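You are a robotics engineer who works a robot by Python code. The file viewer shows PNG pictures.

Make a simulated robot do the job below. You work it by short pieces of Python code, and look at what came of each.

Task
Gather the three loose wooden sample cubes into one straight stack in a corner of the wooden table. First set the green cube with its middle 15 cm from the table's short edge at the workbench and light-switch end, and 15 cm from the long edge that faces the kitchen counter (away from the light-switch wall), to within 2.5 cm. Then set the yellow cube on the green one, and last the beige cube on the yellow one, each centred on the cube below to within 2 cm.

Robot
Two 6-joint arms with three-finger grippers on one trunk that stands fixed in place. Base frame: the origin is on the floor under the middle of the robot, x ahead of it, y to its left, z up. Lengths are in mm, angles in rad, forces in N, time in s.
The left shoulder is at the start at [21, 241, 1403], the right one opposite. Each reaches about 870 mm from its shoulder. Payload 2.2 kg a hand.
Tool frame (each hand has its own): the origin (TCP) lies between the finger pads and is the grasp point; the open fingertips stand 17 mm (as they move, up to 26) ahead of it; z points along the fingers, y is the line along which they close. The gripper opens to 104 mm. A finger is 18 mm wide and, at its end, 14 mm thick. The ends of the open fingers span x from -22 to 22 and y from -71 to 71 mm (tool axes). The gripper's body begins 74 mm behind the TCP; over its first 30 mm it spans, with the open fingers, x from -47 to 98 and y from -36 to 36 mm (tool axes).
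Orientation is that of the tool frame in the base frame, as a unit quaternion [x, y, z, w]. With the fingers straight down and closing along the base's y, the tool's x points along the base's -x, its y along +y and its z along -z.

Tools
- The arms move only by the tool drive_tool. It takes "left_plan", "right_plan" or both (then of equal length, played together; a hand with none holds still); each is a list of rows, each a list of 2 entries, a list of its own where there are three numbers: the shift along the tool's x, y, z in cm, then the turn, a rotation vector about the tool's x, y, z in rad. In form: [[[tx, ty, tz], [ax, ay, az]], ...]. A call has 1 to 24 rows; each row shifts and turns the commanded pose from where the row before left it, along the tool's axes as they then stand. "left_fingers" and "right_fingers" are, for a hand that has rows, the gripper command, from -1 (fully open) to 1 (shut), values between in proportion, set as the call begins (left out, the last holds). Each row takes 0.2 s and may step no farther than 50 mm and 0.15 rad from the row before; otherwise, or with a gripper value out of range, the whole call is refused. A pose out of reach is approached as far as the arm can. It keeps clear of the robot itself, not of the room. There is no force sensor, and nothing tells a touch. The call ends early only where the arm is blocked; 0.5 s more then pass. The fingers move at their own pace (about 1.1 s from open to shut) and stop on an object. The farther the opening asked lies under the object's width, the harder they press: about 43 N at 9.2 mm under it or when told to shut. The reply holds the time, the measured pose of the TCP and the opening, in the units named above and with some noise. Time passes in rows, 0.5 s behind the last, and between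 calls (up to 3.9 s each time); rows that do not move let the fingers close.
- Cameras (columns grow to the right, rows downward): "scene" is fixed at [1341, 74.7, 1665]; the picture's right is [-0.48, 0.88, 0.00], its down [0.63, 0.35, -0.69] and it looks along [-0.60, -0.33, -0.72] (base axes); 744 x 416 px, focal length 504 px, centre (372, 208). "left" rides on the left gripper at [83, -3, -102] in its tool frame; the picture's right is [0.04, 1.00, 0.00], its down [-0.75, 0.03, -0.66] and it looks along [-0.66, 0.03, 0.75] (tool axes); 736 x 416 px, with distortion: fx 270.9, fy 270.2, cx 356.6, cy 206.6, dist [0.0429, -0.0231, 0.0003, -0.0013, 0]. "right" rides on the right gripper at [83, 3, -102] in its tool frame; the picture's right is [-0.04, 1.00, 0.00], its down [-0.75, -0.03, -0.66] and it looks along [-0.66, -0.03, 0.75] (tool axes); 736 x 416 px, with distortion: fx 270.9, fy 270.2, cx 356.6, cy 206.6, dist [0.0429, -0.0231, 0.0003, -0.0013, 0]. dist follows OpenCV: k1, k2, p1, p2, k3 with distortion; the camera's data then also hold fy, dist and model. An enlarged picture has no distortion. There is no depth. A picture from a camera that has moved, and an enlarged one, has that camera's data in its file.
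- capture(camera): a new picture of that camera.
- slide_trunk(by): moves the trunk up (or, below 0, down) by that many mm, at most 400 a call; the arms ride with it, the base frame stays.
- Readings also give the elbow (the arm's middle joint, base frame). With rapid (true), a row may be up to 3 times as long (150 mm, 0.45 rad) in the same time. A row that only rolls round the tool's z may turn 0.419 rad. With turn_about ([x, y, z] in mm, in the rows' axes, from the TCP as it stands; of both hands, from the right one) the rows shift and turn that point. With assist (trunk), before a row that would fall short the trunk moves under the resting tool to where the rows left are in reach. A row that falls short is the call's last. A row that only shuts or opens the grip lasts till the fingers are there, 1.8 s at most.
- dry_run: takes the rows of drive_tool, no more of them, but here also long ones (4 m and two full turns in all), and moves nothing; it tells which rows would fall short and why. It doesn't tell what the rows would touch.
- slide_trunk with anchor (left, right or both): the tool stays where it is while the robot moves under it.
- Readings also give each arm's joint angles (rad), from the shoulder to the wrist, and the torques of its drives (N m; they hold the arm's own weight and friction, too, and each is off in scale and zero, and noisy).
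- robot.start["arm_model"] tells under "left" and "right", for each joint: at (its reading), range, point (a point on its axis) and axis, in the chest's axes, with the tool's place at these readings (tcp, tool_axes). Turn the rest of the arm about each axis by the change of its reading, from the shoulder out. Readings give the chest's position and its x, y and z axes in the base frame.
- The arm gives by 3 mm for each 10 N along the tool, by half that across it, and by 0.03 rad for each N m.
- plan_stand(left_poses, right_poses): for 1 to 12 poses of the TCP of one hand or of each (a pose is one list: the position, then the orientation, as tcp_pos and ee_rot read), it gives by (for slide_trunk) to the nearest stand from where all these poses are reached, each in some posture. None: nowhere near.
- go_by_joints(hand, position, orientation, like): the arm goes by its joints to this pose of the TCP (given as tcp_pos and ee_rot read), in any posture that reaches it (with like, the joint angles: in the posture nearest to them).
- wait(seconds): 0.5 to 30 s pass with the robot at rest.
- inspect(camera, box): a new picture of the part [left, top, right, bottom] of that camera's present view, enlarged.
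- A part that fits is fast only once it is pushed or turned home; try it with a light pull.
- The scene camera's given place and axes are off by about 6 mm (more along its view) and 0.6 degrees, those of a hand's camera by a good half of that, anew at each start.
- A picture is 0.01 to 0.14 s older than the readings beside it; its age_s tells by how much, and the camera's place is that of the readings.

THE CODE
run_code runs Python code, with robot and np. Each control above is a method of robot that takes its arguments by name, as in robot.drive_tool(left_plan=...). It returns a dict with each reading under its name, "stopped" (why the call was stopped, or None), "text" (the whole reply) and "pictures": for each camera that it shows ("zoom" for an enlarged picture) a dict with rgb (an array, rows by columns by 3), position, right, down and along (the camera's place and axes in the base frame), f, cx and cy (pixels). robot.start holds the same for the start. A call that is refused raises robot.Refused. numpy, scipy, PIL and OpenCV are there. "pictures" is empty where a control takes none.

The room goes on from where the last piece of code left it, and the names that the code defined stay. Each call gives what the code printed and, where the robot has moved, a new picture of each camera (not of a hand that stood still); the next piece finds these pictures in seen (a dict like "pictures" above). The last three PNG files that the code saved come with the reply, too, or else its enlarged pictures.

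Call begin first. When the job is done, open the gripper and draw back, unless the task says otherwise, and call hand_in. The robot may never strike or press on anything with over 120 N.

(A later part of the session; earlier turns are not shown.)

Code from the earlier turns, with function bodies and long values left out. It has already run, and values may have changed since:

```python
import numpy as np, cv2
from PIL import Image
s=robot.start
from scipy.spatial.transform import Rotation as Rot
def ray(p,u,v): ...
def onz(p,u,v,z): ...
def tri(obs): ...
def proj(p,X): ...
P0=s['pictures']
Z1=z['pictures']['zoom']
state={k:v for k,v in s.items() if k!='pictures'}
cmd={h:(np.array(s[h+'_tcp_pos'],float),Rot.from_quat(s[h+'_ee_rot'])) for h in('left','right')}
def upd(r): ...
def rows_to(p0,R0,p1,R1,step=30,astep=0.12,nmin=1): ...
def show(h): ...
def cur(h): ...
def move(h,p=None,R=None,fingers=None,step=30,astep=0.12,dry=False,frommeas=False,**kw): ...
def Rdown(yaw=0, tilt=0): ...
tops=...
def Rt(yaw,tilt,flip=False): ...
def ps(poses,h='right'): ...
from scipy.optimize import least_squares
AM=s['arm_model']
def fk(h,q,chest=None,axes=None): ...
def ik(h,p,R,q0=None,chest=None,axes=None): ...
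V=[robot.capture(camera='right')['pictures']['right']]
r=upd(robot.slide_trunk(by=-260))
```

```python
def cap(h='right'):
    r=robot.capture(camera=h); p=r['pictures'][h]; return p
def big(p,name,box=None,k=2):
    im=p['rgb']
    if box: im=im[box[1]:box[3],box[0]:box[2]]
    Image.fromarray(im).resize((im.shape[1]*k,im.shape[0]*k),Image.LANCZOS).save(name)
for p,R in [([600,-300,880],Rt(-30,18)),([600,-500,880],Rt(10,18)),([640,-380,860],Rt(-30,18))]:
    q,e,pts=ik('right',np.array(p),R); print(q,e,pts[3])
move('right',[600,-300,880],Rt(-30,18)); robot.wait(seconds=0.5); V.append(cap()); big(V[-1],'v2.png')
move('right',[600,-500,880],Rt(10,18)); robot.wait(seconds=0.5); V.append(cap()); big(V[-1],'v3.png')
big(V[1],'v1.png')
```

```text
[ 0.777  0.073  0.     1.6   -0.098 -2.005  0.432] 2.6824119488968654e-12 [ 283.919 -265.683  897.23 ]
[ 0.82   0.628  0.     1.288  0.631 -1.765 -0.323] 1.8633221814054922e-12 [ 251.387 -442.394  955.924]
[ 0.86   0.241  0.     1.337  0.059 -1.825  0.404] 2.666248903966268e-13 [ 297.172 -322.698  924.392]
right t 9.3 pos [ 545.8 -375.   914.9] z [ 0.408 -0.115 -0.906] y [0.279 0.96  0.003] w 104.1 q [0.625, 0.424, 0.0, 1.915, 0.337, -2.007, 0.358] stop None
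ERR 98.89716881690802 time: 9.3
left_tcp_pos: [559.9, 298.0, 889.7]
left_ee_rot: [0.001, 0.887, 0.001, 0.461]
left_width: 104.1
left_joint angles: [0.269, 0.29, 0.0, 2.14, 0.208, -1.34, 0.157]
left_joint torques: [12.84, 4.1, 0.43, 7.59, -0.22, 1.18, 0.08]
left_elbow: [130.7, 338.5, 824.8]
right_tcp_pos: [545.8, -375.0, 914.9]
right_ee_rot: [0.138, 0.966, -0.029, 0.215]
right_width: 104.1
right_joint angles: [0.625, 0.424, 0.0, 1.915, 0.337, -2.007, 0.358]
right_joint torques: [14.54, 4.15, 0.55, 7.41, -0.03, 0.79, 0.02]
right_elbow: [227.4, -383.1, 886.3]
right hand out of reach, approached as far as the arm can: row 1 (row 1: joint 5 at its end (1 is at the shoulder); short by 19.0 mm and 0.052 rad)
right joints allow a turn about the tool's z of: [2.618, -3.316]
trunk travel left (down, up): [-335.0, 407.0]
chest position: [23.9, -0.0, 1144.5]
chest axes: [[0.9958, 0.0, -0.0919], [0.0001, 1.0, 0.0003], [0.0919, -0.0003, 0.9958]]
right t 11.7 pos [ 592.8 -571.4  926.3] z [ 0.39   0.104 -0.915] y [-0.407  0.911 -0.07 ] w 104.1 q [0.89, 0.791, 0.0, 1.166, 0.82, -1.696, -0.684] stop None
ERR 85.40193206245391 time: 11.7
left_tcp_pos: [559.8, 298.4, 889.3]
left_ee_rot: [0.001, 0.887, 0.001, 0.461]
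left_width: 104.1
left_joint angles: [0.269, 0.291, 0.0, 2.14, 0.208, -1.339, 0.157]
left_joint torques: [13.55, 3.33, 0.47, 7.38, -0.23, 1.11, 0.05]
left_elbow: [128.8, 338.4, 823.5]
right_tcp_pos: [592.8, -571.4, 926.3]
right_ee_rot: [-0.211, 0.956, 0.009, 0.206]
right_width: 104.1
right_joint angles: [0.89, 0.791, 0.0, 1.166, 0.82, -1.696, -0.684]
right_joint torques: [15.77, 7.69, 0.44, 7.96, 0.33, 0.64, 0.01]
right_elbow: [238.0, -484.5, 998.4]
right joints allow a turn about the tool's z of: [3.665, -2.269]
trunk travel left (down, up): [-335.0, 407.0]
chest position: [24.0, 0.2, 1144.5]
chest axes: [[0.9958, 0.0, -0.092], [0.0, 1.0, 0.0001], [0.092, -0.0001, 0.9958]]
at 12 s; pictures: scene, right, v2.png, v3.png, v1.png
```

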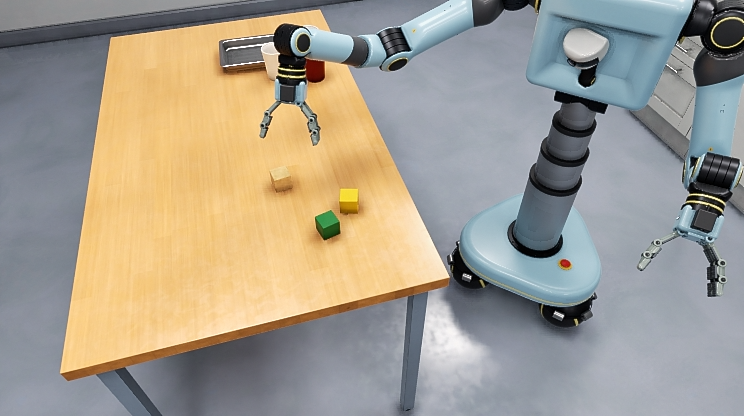

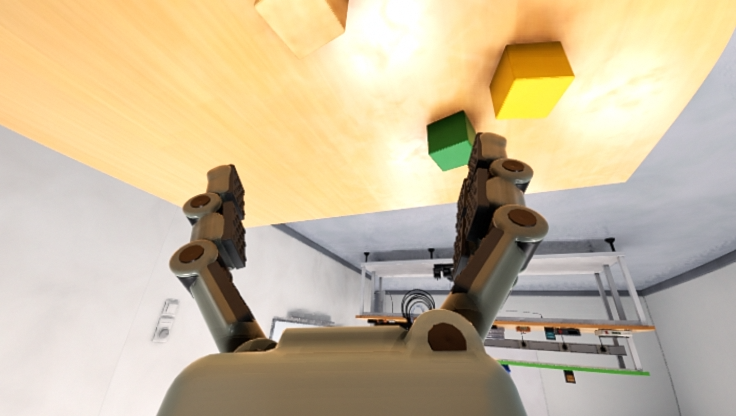

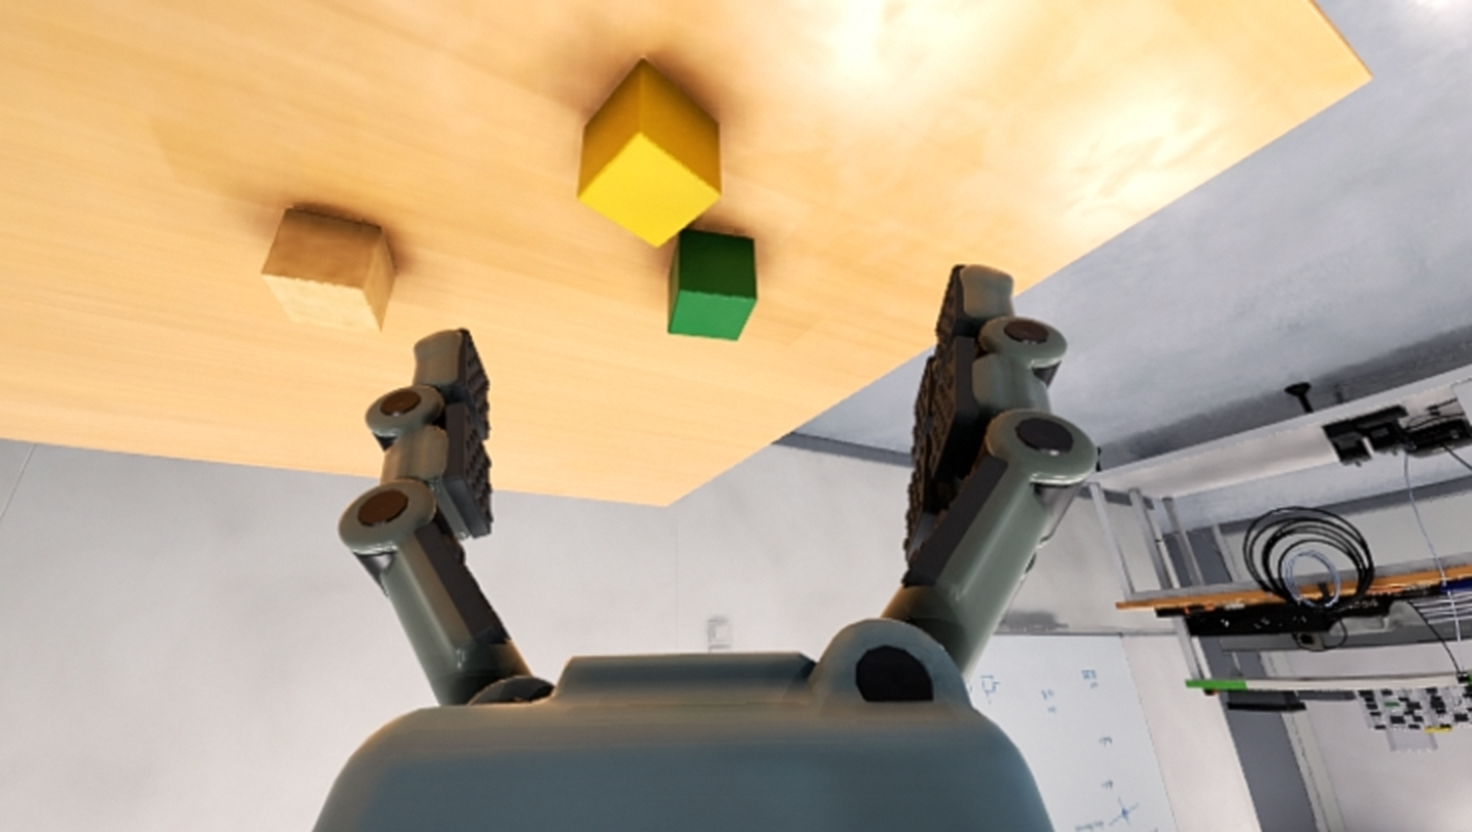

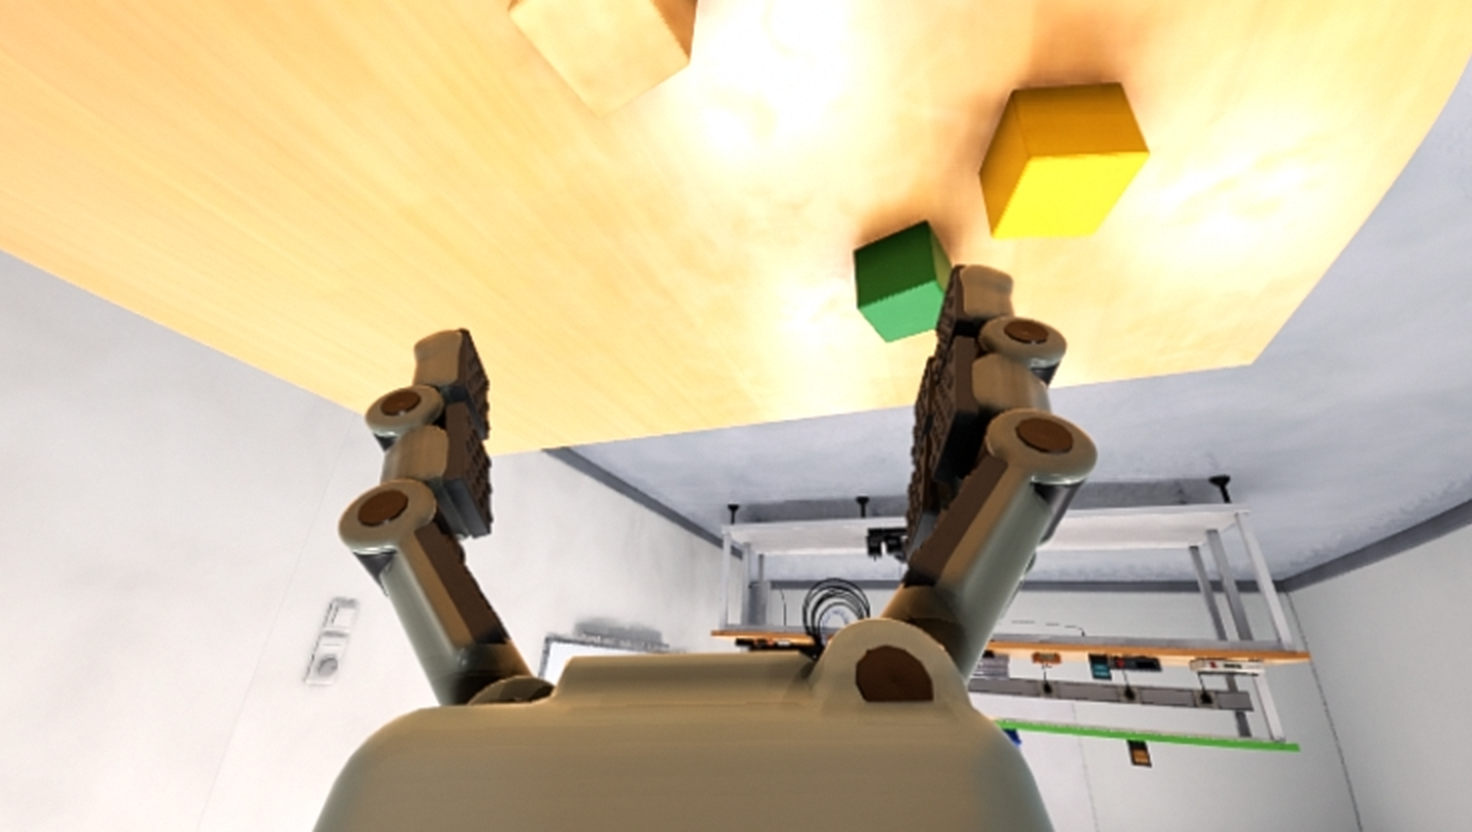

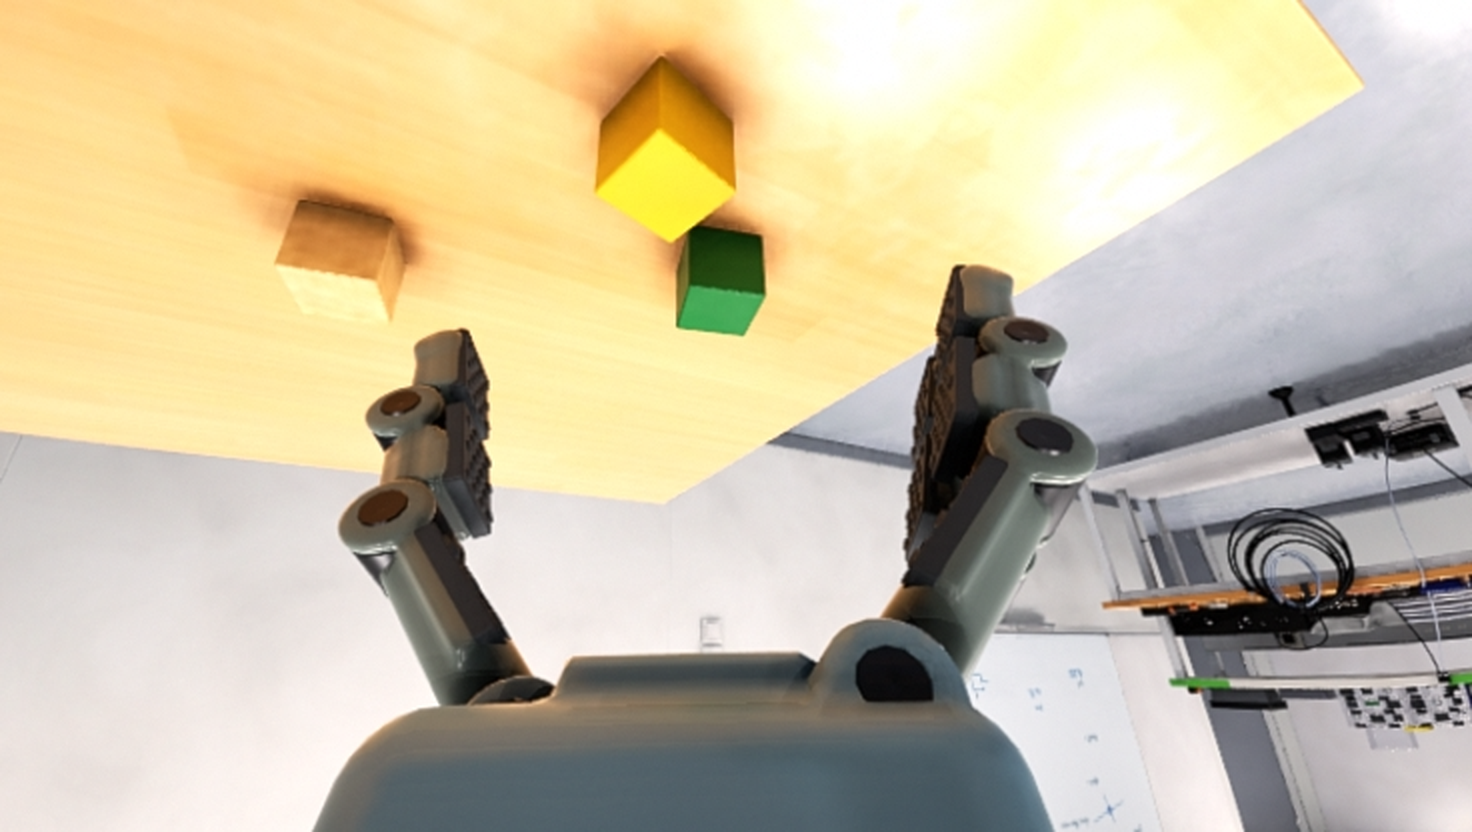

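```python
def move(h,p=None,R=None,fingers=None,step=30,astep=0.12,tol=7,settle=True,**kw):
    p0,R0=cur(h)
    p=cmd[h][0] if p is None else np.array(p,float); R=cmd[h][1] if R is None else R
    rows=rows_to(p0,R0,p,R,step,astep)
    assert len(rows)<=23
    t=robot.dry_run(**{h+'_plan':rows})['text']
    if 'every row is in reach' not in t: raise RuntimeError(t)
    if settle: rows=rows+[[[0,0,0],[0,0,0]]]
    a={h+'_plan':rows}
    if fingers is not None: a[h+'_fingers']=fingers
    r=upd(robot.drive_tool(**a,**kw)); cmd[h]=(p,R); show(h)
    e=np.linalg.norm(cur(h)[0]-p)
    if r['stopped'] or e>tol:
        cmd[h]=cur(h); raise RuntimeError(f'err {e} '+r['text'])
    return r
for h in cmd: cmd[h]=cur(h)
def verts(x,y,yaw,a,z0):
    c,s_=np.cos(yaw),np.sin(yaw)
    return np.array([[x+c*i*a/2-s_*j*a/2,y+s_*i*a/2+c*j*a/2,z0+k*a] for k in(0,1) for i,j in((1,1),(-1,1),(-1,-1),(1,-1))])
def adj(p,d):
    # d: shift (3) and turn (3) in the camera's own axes
    M=np.stack([p['right'],p['down'],p['along']],1)
    M2=M@Rot.from_rotvec(d[3:]).as_matrix()
    q=dict(p); q['position']=np.array(p['position'])+M@d[:3]; q['right'],q['down'],q['along']=M2.T
    return q
h2=lambda L:[(u/2,v/2) for u,v in L]
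OBS=[('right',V[1],{'yellow':h2([(662,55),(660,128),(596,191),(670,243),(736,194),(600,125),(733,122)]),
  'green':h2([(762,235),(690,284),(765,294),(677,327),(744,336)]),
  'beige':h2([(299,200),(393,219),(275,263),(376,280),(390,323)]),'A':h2([(1364,87)]),'B':h2([(666,503)])}),
 ('right',V[2],{'yellow':h2([(644,57),(641,131),(577,196),(656,248),(722,196),(583,128),(719,123)]),
  'green':h2([(754,238),(680,289),(757,299),(668,332),(737,340)]),
  'beige':h2([(286,208),(381,226),(261,272),(364,289),(381,332)]),'A':h2([(1372,77)]),'B':h2([(668,506)])}),
 ('right',V[3],{'yellow':h2([(1013,89),(1120,82),(1031,156),(1149,152),(1094,235),(993,238),(979,174)]),
  'green':h2([(853,253),(925,221),(859,309),(933,278),(889,342)]),'beige':h2([(689,63),(600,117),(510,12)]),'A':h2([(1252,364)])}),
 ('right',P0['right'],{'yellow':h2([(657,456),(613,509),(644,537),(680,516)]),'green':h2([(626,577),(665,590),(683,567)])}),
 ('right',V[0],{'B':[(333.5,183)],'green':[(338.5,26),(365,32)]}),
 ('left',P0['left'],{'A':[(122.5,173)],'B':[(28,332)]}),
 ('scene',Z1,{'green':tops['green']+[(391,377),(458,347)],'yellow':tops['yellow']+[(456,263),(530,264)],'beige':tops['beige']+[(192,177),(258,156)]}),
 ('scene',P0['scene'],{'A':[(449.5,278.5)],'B':[(61,373)],'C':[(110.5,37)],'D':[(320,9.5)]})]
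names=['green','yellow','beige']
def unpack(x):
    o={n:x[4*i:4*i+4] for i,n in enumerate(names)}
    o['T']=x[12:18]
    o['cam']={c:x[18+6*i:24+6*i] for i,c in enumerate(['right','left','scene'])}
    o['view']=x[36:].reshape(-1,6)
    return o
def tabc(T):
    ax,ay,z,th,W,Ln=T; u=np.array([np.cos(th),np.sin(th),0]); v=np.array([np.sin(th),-np.cos(th),0]); A=np.array([ax,ay,z])
    return {'A':A,'B':A+W*u,'C':A+W*u+Ln*v,'D':A+Ln*v},u,v
def res(x,verbose=False):
    o=unpack(x); out=[]; tc=tabc(o['T'])[0]
    for i,(c,p,ob) in enumerate(OBS):
        q=adj(adj(p,o['cam'][c]),o['view'][i])
        for n,pts in ob.items():
            X=verts(*o[n],o['T'][2]) if n in names else tc[n]
            pr=proj(q,X)
            for pt in pts:
                d=pr-np.array(pt); j=np.argmin((d**2).sum(1)); out+=list(d[j]/(1.5 if p is Z1 else .7))
                if verbose and np.linalg.norm(d[j])>2: print(i,n,pt,d[j])
        k=1 if c!='scene' else .01
        out+=list(o['view'][i]/(k*np.array([.6,.6,.6,.002,.002,.002])))
    for c in o['cam']:
        k=.6 if c!='scene' else 1
        out+=list(o['cam'][c]/(k*np.array([4,4,6,.007,.007,.007])))
    return np.array(out)
x0=np.r_[691,-405,np.radians(60),43,597,-401,np.radians(28.5),43,613,-598,np.radians(54),43,677,-95,745,np.radians(-45),800,1380,np.zeros(18+6*len(OBS))]
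sol=least_squares(res,x0,loss='soft_l1',x_scale='jac'); sol=least_squares(res,sol.x,loss='soft_l1',x_scale='jac')
o=unpack(sol.x); print(sol.cost); res(sol.x,True)
for n in names: print(n,o[n][:2],np.degrees(o[n][2]),o[n][3])
print(o['T'],np.degrees(o['T'][3]),o['cam'])
sd=np.sqrt(np.diag(np.linalg.inv(sol.jac.T@sol.jac))); print(sd[:24])
tc,u,v=tabc(o['T']); goal=tc['A']+150*u+150*v; print(goal)
```

```text
40.801700526610055
3 yellow (322.0, 268.5) [-1.54  -1.288]
6 yellow (456, 162) [ 2.002 -0.713]
green [ 687.861 -419.3  ] 60.24265515341227 43.15448940636181
yellow [ 594.061 -416.072] 27.769006379937544 43.52459522168872
beige [ 609.52  -614.413] 53.84095726282379 43.06237185301525
[ 671.192 -109.726  747.768   -0.778  802.692 1394.856] -44.56856200694956 {'right': array([ 0.139,  0.409,  1.81 ,  0.004,  0.006, -0.003]), 'left': array([ 0.802,  0.026,  0.052, -0.003, -0.004,  0.001]), 'scene': array([-0.843, -1.806,  5.856,  0.005, -0.008, -0.   ])}
[1.33  1.339 0.008 0.292 1.37  1.372 0.006 0.247 1.534 1.638 0.008 0.286 1.547 1.775 2.354 0.003 3.356 9.059 1.634 1.971 1.951 0.002 0.003 0.002]
[ 672.789 -321.852  747.768]
at 12 s; pictures: none, as the robot has not moved
```

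```python
TZ=o['T'][2]; CAM=o['cam']; A_=43.2
TILT=18; OFF=14
def tcp_for(c,R): return np.array(c,float)-OFF*R.apply([0,0,1])
cg=np.array([*o['green'][:2],TZ+A_/2]); cy=np.array([*o['yellow'][:2],TZ+A_/2]); cb=np.array([*o['beige'][:2],TZ+A_/2]); G=goal+[0,0,A_/2]
for n,c,yaw,hs in [('g',cg,-29.8,(0,80)),('y',cy,27.8,(0,100)),('y',cy,-62.2,(0,100)),('b',cb,-36.2,(0,130)),('G',G,-44.6,(0,43,86,130,170))]:
    for dz in hs:
        R=Rt(yaw,TILT); q,e,pts=ik('right',tcp_for(c,R)+[0,0,dz],R); print(n,yaw,dz,q,round(e,1),pts[3])
Rg=Rt(-29.8,TILT)
move('right',tcp_for(cg,Rg)+[0,0,80],Rg,fingers=-0.6)
robot.wait(seconds=0.5)
def overlay(p,cubes,name,cam='right',k=2,box=None):
    q=adj(p,CAM[cam]); im=np.array(Image.fromarray(p['rgb']).resize((p['rgb'].shape[1]*k,p['rgb'].shape[0]*k),Image.LANCZOS))
    for X in cubes:
        for pt in proj(q,X):
            cv2.circle(im,(int(round(pt[0]*k)),int(round(pt[1]*k))),2,(255,0,255),-1)
    if box: im=im[box[1]*k:box[3]*k,box[0]*k:box[2]*k]
    Image.fromarray(im).save(name)
V.append(cap()); overlay(V[-1],[verts(*o[n],TZ) for n in names],'a.png')
```

```text
g -29.8 0 [ 0.956  0.257  0.     0.894  0.06  -1.477  0.351] 0.0 [ 315.788 -328.113  950.534]
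g -29.8 80 [ 1.026  0.272  0.     1.018  0.062 -1.669  0.339] 0.0 [ 327.44  -332.982  970.695]
y 27.8 0 [ 0.645  0.488  0.     1.347  0.614 -1.659 -0.558] 0.0 [ 228.729 -401.777  900.944]
y 27.8 100 [ 0.777  0.53   0.     1.452  0.66  -1.879 -0.482] 0.0 [ 254.489 -414.454  932.892]
y -62.2 0 [ 0.703  0.26   0.     1.351 -0.044 -1.794  0.94 ] 0.0 [ 258.93  -328.919  888.776]
y -62.2 100 [ 0.83   0.281  0.     1.457 -0.046 -2.007  0.89 ] 3.9 [ 287.9   -336.149  919.428]
b -36.2 0 [ 0.887  0.611  0.     0.831  0.346 -1.405  0.231] 0.0 [ 265.54  -437.722  967.668]
b -36.2 130 [ 1.026  0.662  0.     0.997  0.335 -1.7    0.233] 0.0 [ 279.425 -451.77  1006.419]
G -44.6 0 [ 0.891  0.061  0.     1.052 -0.168 -1.617  0.712] 0.0 [ 310.348 -261.648  925.853]
G -44.6 43 [ 0.929  0.063  0.     1.12  -0.169 -1.721  0.691] 0.0 [ 318.291 -262.393  936.072]
G -44.6 86 [ 0.98   0.064  0.     1.165 -0.173 -1.814  0.671] 0.0 [ 328.424 -262.932  950.324]
G -44.6 130 [ 1.043  0.065  0.     1.189 -0.179 -1.9    0.651] 0.0 [ 340.116 -263.239  968.898]
G -44.6 170 [ 1.111  0.066  0.     1.193 -0.187 -1.969  0.633] 0.0 [ 351.141 -263.288  989.222]
right t 14.2 pos [ 685.8 -417.   861.3] z [ 0.268 -0.16  -0.95 ] y [ 0.503  0.864 -0.004] w 83.0 q [1.028, 0.267, 0.0, 1.014, 0.054, -1.663, 0.346] stop None
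at 15 s; pictures: scene, right, a.png
```

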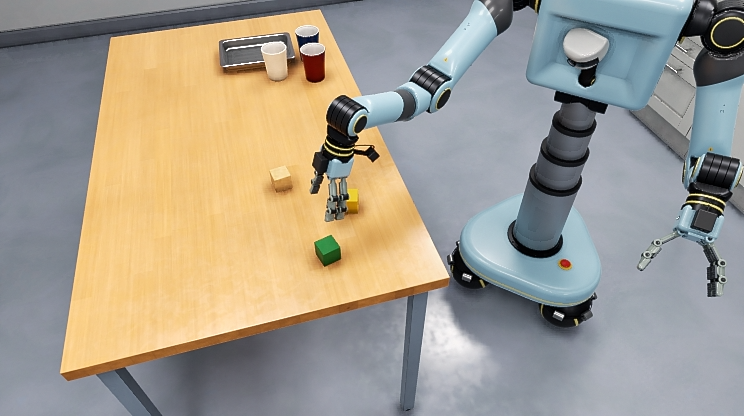

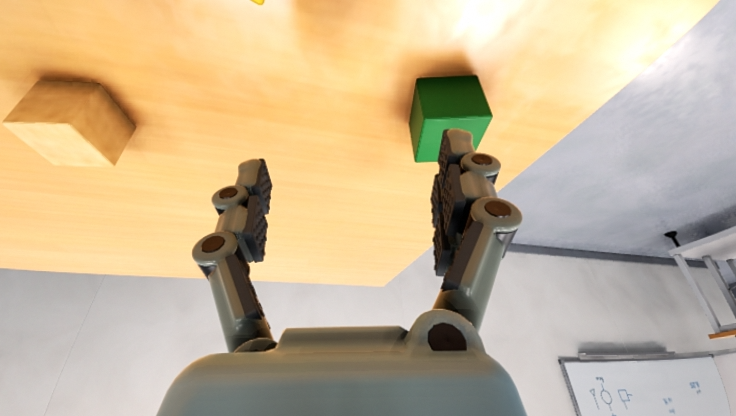

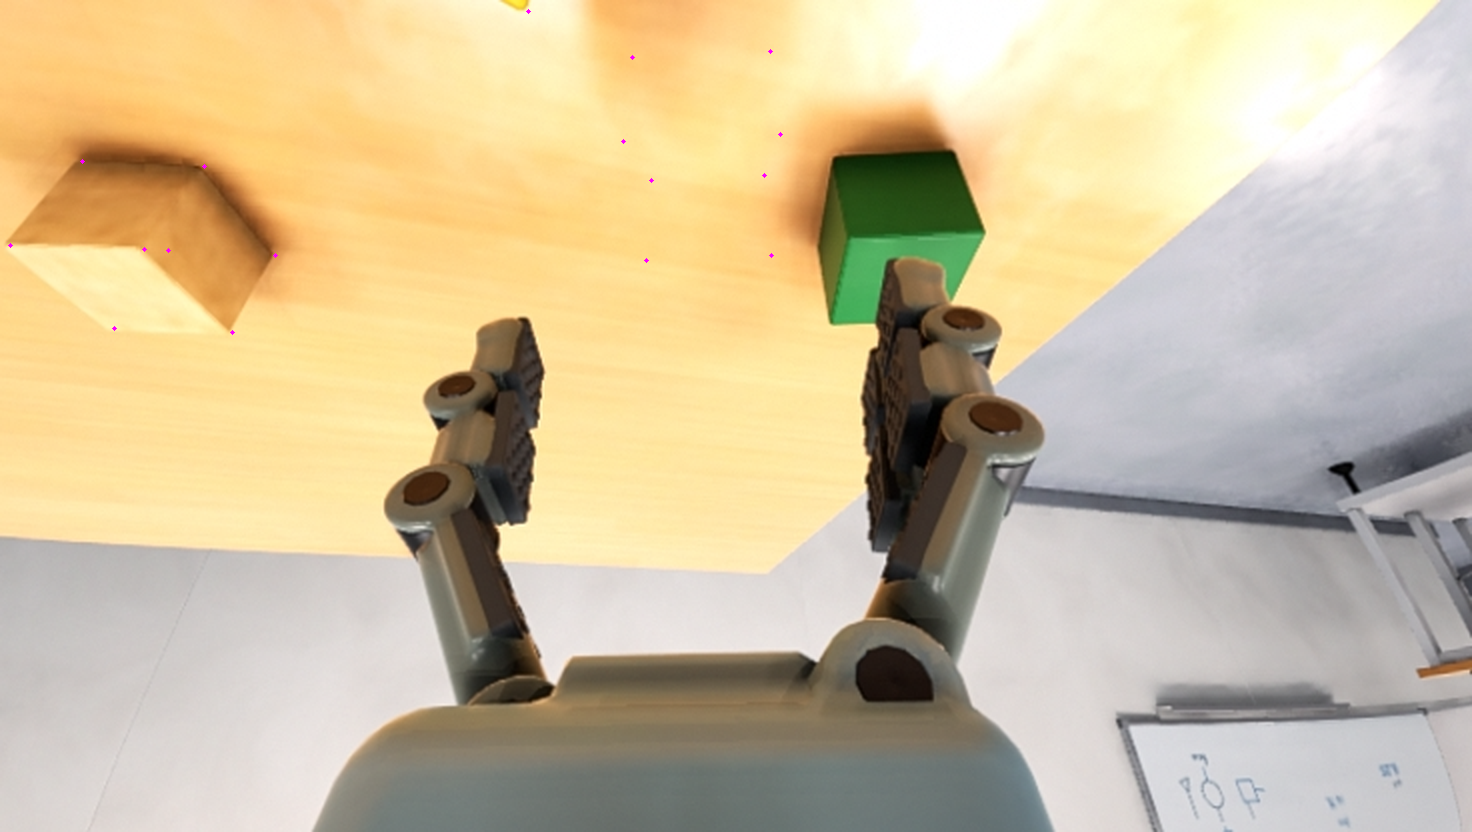

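```python
r=upd(robot.wait(seconds=2)); show('right')
V.append(cap()); overlay(V[-1],[verts(*o[n],TZ) for n in names],'a.png')
Z2=robot.inspect(camera='scene',box=[250,170,390,280])['pictures']['zoom']
overlay(Z2,[verts(*o[n],TZ) for n in names],'b.png',cam='scene')
print(np.abs(V[-1]['rgb'].astype(int)-V[-2]['rgb'])[60:170,400:500].mean())
```

```text
right t 16.8 pos [ 685.9 -417.1  861.2] z [ 0.27  -0.159 -0.95 ] y [ 0.501  0.865 -0.002] w 83.0 q [1.026, 0.269, 0.0, 1.016, 0.056, -1.662, 0.344] stop None
5.606909090909091
at 17 s; pictures: scene, a.png, b.png
```

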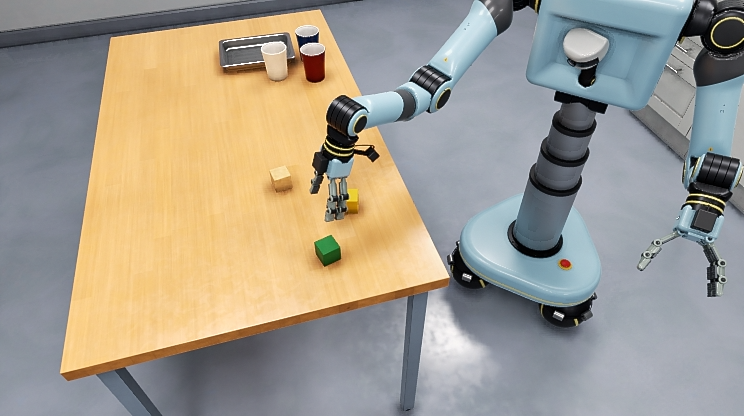

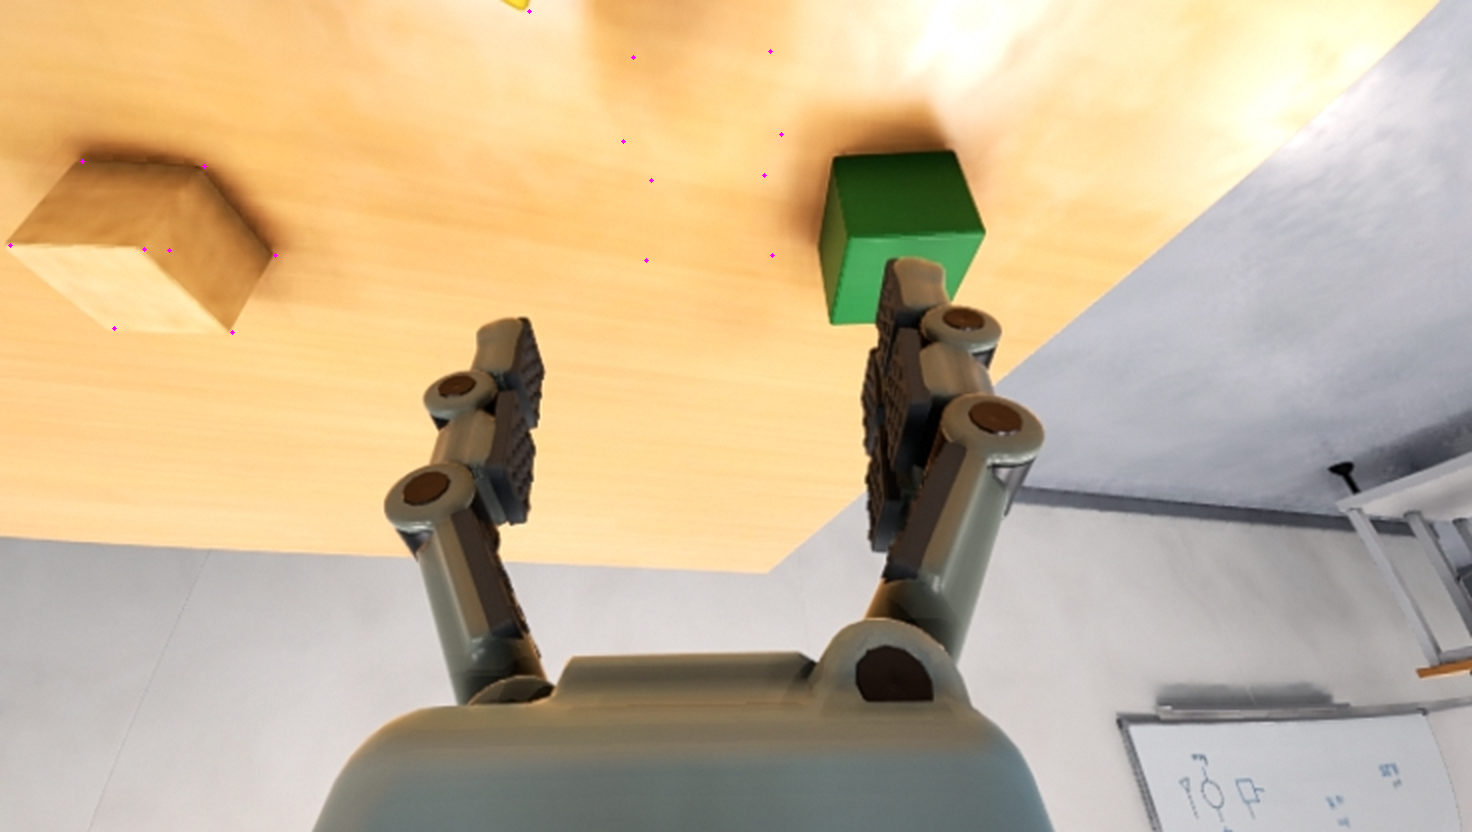

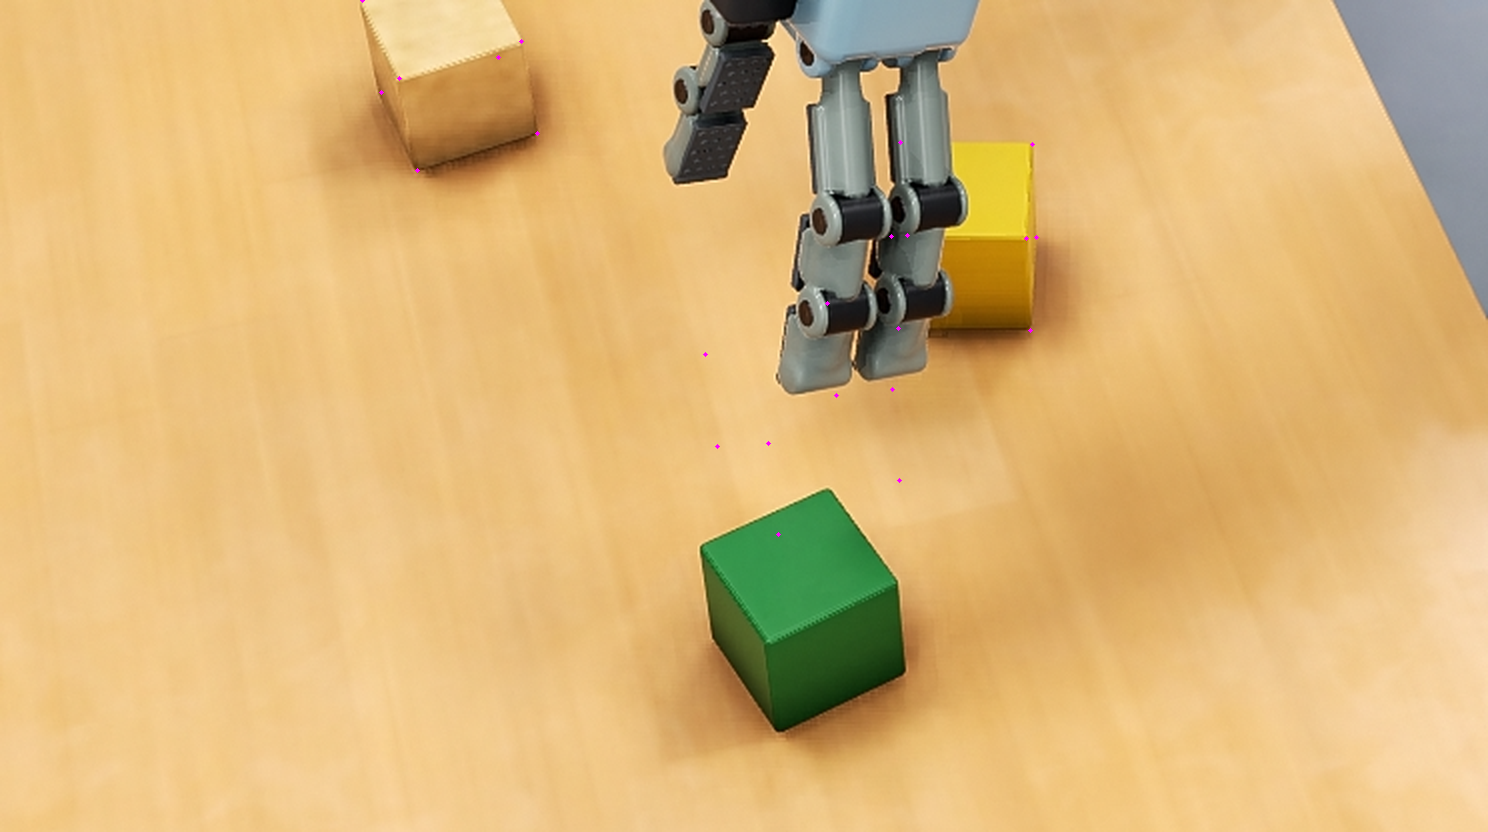

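```python
def fitcube(obs,init,z0,a=43.2,freez=False):
    def f(x):
        X=verts(x[0],x[1],x[2],a,x[3] if freez else z0); out=[]
        for c,p,pts in obs:
            pr=proj(adj(p,CAM[c]),X)
            for pt in pts:
                d=pr-np.array(pt); out+=list(d[np.argmin((d**2).sum(1))]/(2 if p['f']>600 else 1))
        return np.array(out)
    x=np.r_[init,z0] if freez else np.array(init,float)
    so=least_squares(f,x,loss='soft_l1'); print('fit',so.x,'yaw',np.degrees(so.x[2]),'rms',np.sqrt(np.mean(so.fun**2)))
    return so.x
ob=[('right',V[-1],h2([(832,156),(955,150),(846,236),(986,232),(830,324),(818,248)])),('scene',Z2,h2([(700,547),(829,488),(898,581),(768,643),(780,733),(906,671),(712,637)]))]
ini=onz(adj(Z2,CAM['scene']),400,282,TZ+43); print(ini)
g2=fitcube(ob,[*ini[:2],np.radians(60)],TZ)
fitcube(ob[:1],g2,TZ);fitcube(ob[1:],g2,TZ);fitcube(ob,g2,TZ,freez=True)
cg=np.array([*g2[:2],TZ+A_/2]); yg=np.degrees(g2[2])-90
for t in (18,22,25):
  for dz in (0,80):
    R=Rt(yg,t); q,e,pts=ik('right',tcp_for(cg,R)+[0,0,dz],R); print(t,dz,q,round(e,1),pts[3])
```

```text
[ 753.135 -376.552  790.768]
fit [ 753.437 -377.43     1.065] yaw 61.00496930782346 rms 0.7094774905966237
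fit [ 753.609 -377.845    1.055] yaw 60.453739683714545 rms 0.8735600352371697
fit [ 753.3   -376.825    1.069] yaw 61.258343285446344 rms 0.17688169475704224
fit [ 753.374 -377.341    1.064  748.105] yaw 60.94260319876091 rms 0.6995454594059074
18 0 [ 1.329  0.154  0.     0.184 -0.067 -1.1    0.388] 9.4 [ 374.136 -293.345 1060.445]
18 80 [ 1.387  0.158  0.     0.32  -0.068 -1.324  0.367] 0.0 [ 378.157 -294.752 1079.81 ]
22 0 [ 1.321  0.145  0.     0.184 -0.103 -1.059  0.412] 0.3 [ 373.914 -290.433 1057.793]
22 80 [ 1.237  0.155  0.     0.606 -0.076 -1.398  0.376] 0.0 [ 365.207 -293.61  1030.715]
25 0 [ 1.158  0.143  0.     0.499 -0.103 -1.166  0.417] 0.0 [ 355.775 -289.522 1005.165]
25 80 [ 1.17   0.151  0.     0.725 -0.09  -1.403  0.384] 0.0 [ 357.129 -292.409 1009.352]
at 17 s; pictures: none, as the robot has not moved
```

```python
def tcp_at(c,yaw,back=6,up=16.5): return np.array(c,float)+[-back*np.cos(np.radians(yaw)),-back*np.sin(np.radians(yaw)),up]
Rg=Rt(yg,25)
move('right',tcp_at(cg,yg)+[0,0,65],Rg,step=20)
upd(robot.wait(seconds=0.5))
V.append(cap()); overlay(V[-1],[verts(*g2,A_,TZ)]+[verts(*o[n],TZ) for n in names[1:]],'a.png')
```

```text
right t 18.2 pos [ 749.  -375.2  854.2] z [ 0.366 -0.206 -0.907] y [ 0.486  0.874 -0.002] w 83.0 q [1.171, 0.15, 0.0, 0.696, -0.091, -1.377, 0.387] stop None
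at 19 s; pictures: scene, right, a.png
```

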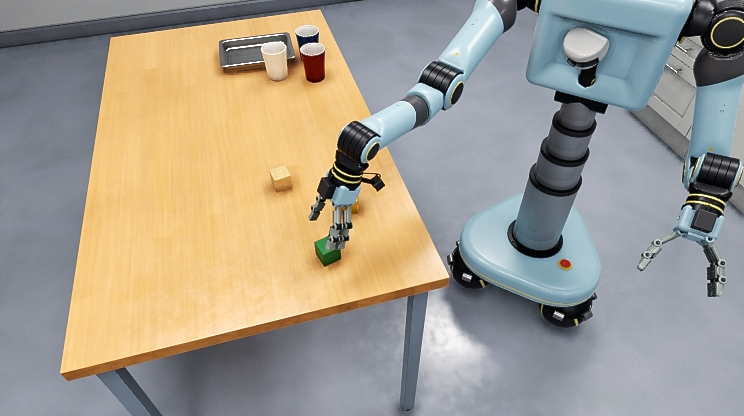

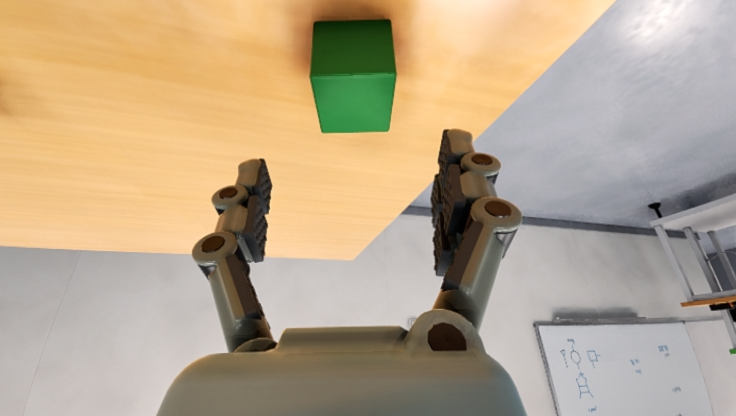

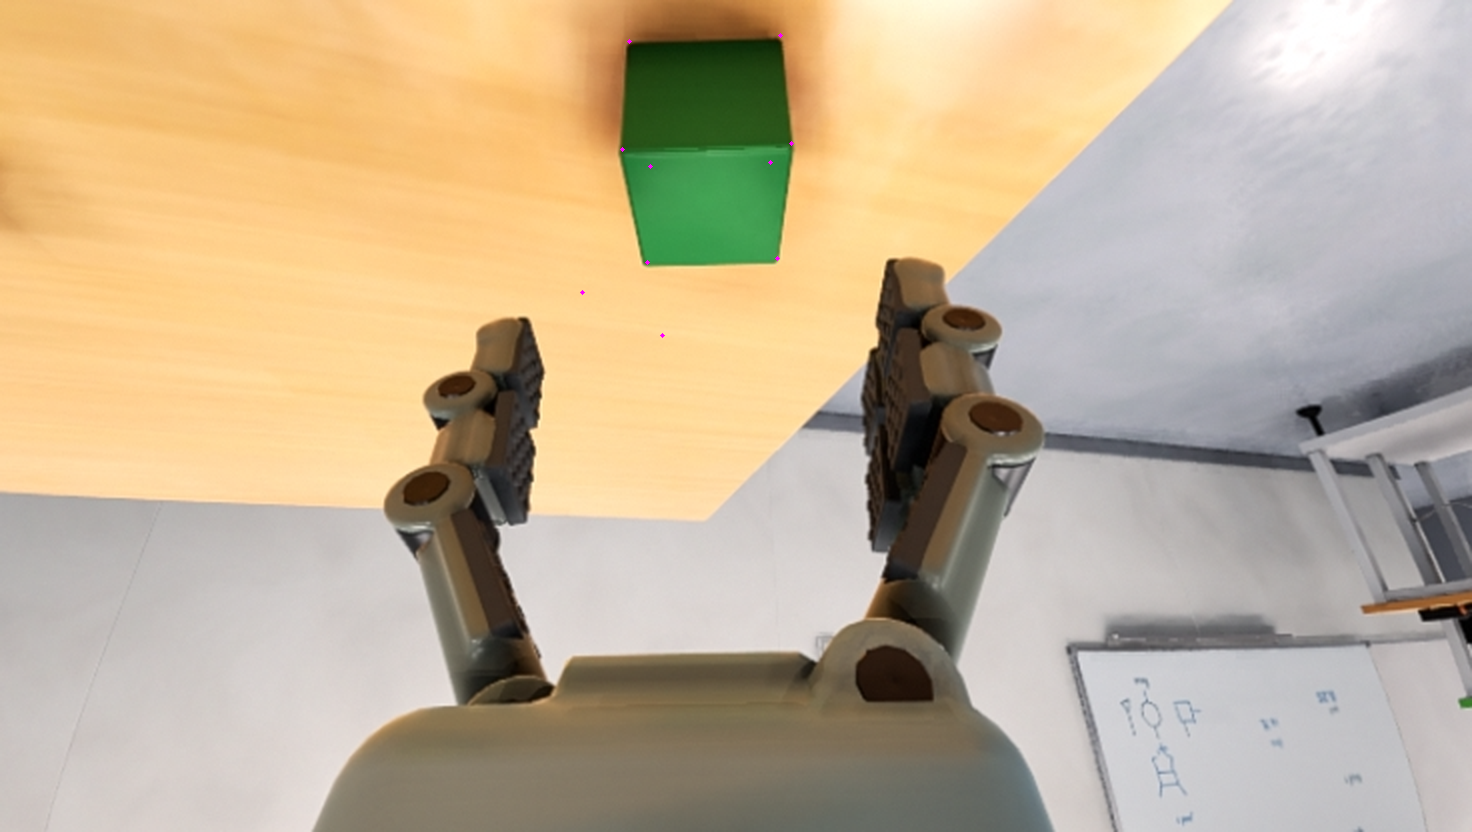

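```python
move('right',tcp_at(cg,yg)+[0,0,12],Rg,step=15)
move('right',tcp_at(cg,yg),Rg,step=6)
V.append(cap()); overlay(V[-1],[verts(*g2,A_,TZ)],'a.png')
Zs=robot.inspect(camera='scene',box=[270,190,400,280])['pictures']['zoom']; big(Zs,'b.png')
print(tcp_at(cg,yg))
```

```text
right t 20.6 pos [ 748.6 -376.1  796.5] z [ 0.372 -0.199 -0.907] y [0.485 0.875 0.007] w 83.0 q [1.143, 0.148, 0.0, 0.578, -0.091, -1.227, 0.407] stop None
right t 21.6 pos [ 747.6 -374.7  786.2] z [ 0.37  -0.206 -0.906] y [ 0.484  0.875 -0.001] w 83.0 q [1.147, 0.141, 0.0, 0.536, -0.103, -1.192, 0.417] stop None
[ 748.189 -374.522  785.868]
at 22 s; pictures: scene, right, a.png, b.png
```

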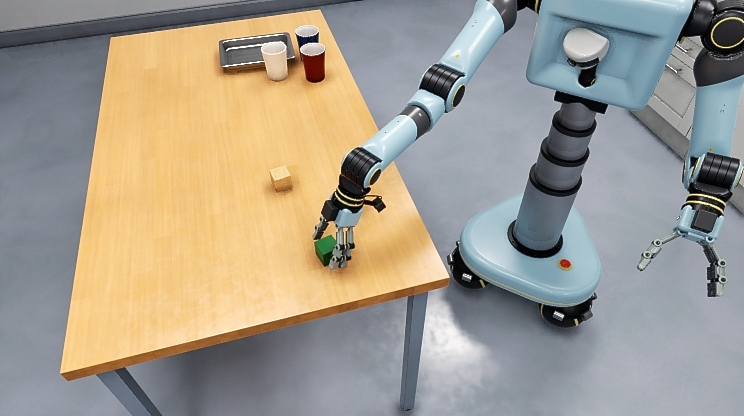

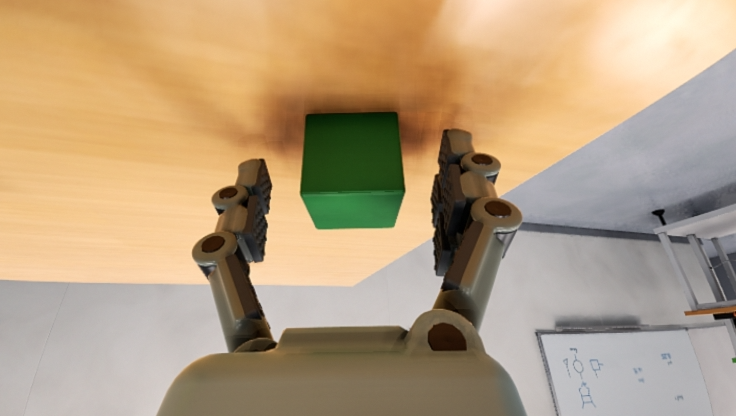

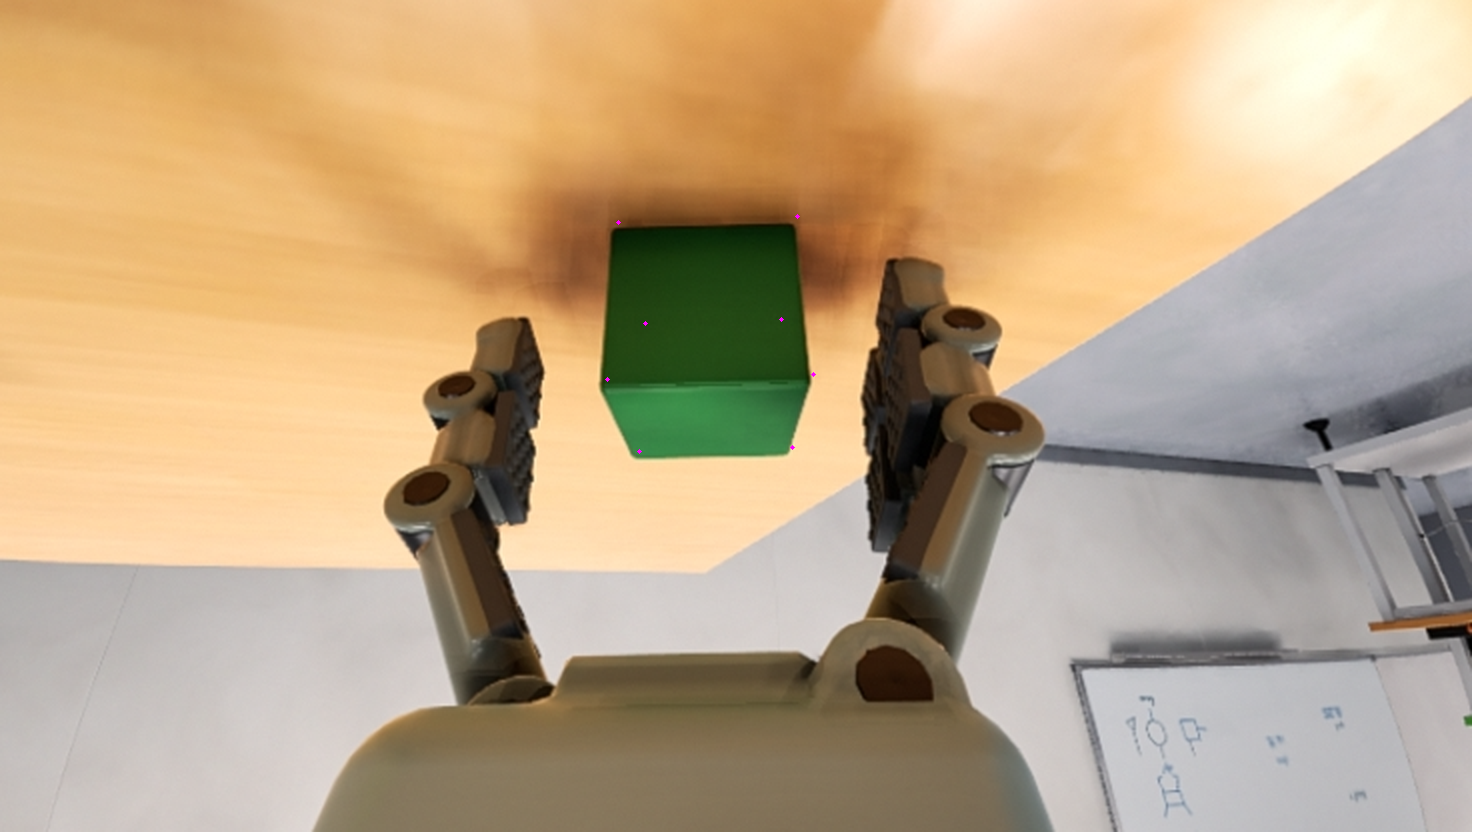

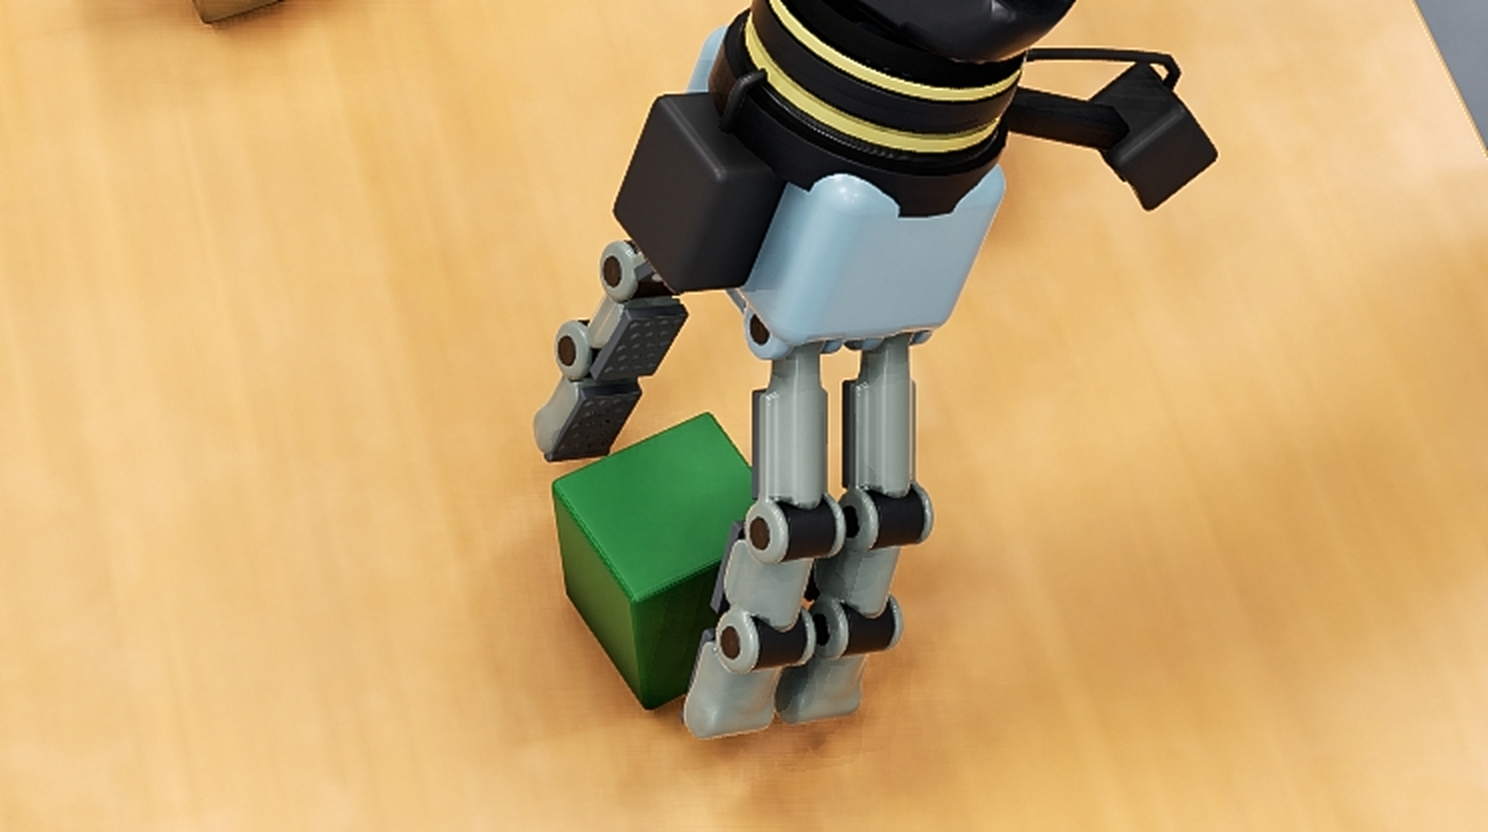

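```python
Z0=[[0,0,0],[0,0,0]]
def grip(val,h='right',n=1):
    r=upd(robot.drive_tool(**{h+'_plan':[Z0]*n,h+'_fingers':val})); show(h); return r
def fw(w): return 1-2*w/104.1
grip(fw(50)); grip(fw(35),n=3)
pg=cur('right'); Vg=cap()
assert 38<state['right_width']<46
move('right',tcp_at(cg,yg)+[0,0,50],Rg,step=12)
V.append(cap()); big(Vg,'a.png'); big(V[-1],'b.png')
```

```text
right t 22.4 pos [ 747.1 -372.7  787.8] z [ 0.37  -0.206 -0.906] y [ 0.484  0.875 -0.001] w 50.0 q [1.141, 0.141, 0.0, 0.548, -0.103, -1.201, 0.417] stop None
right t 23.5 pos [ 747.5 -372.9  787.4] z [ 0.366 -0.206 -0.908] y [ 0.486  0.874 -0.002] w 44.4 q [1.147, 0.141, 0.0, 0.539, -0.103, -1.196, 0.417] stop None
right t 25.1 pos [ 746.9 -374.4  833.3] z [ 0.366 -0.206 -0.908] y [ 0.486  0.874 -0.002] w 44.4 q [1.145, 0.148, 0.0, 0.686, -0.094, -1.34, 0.396] stop None
at 25 s; pictures: scene, right, a.png, b.png
```

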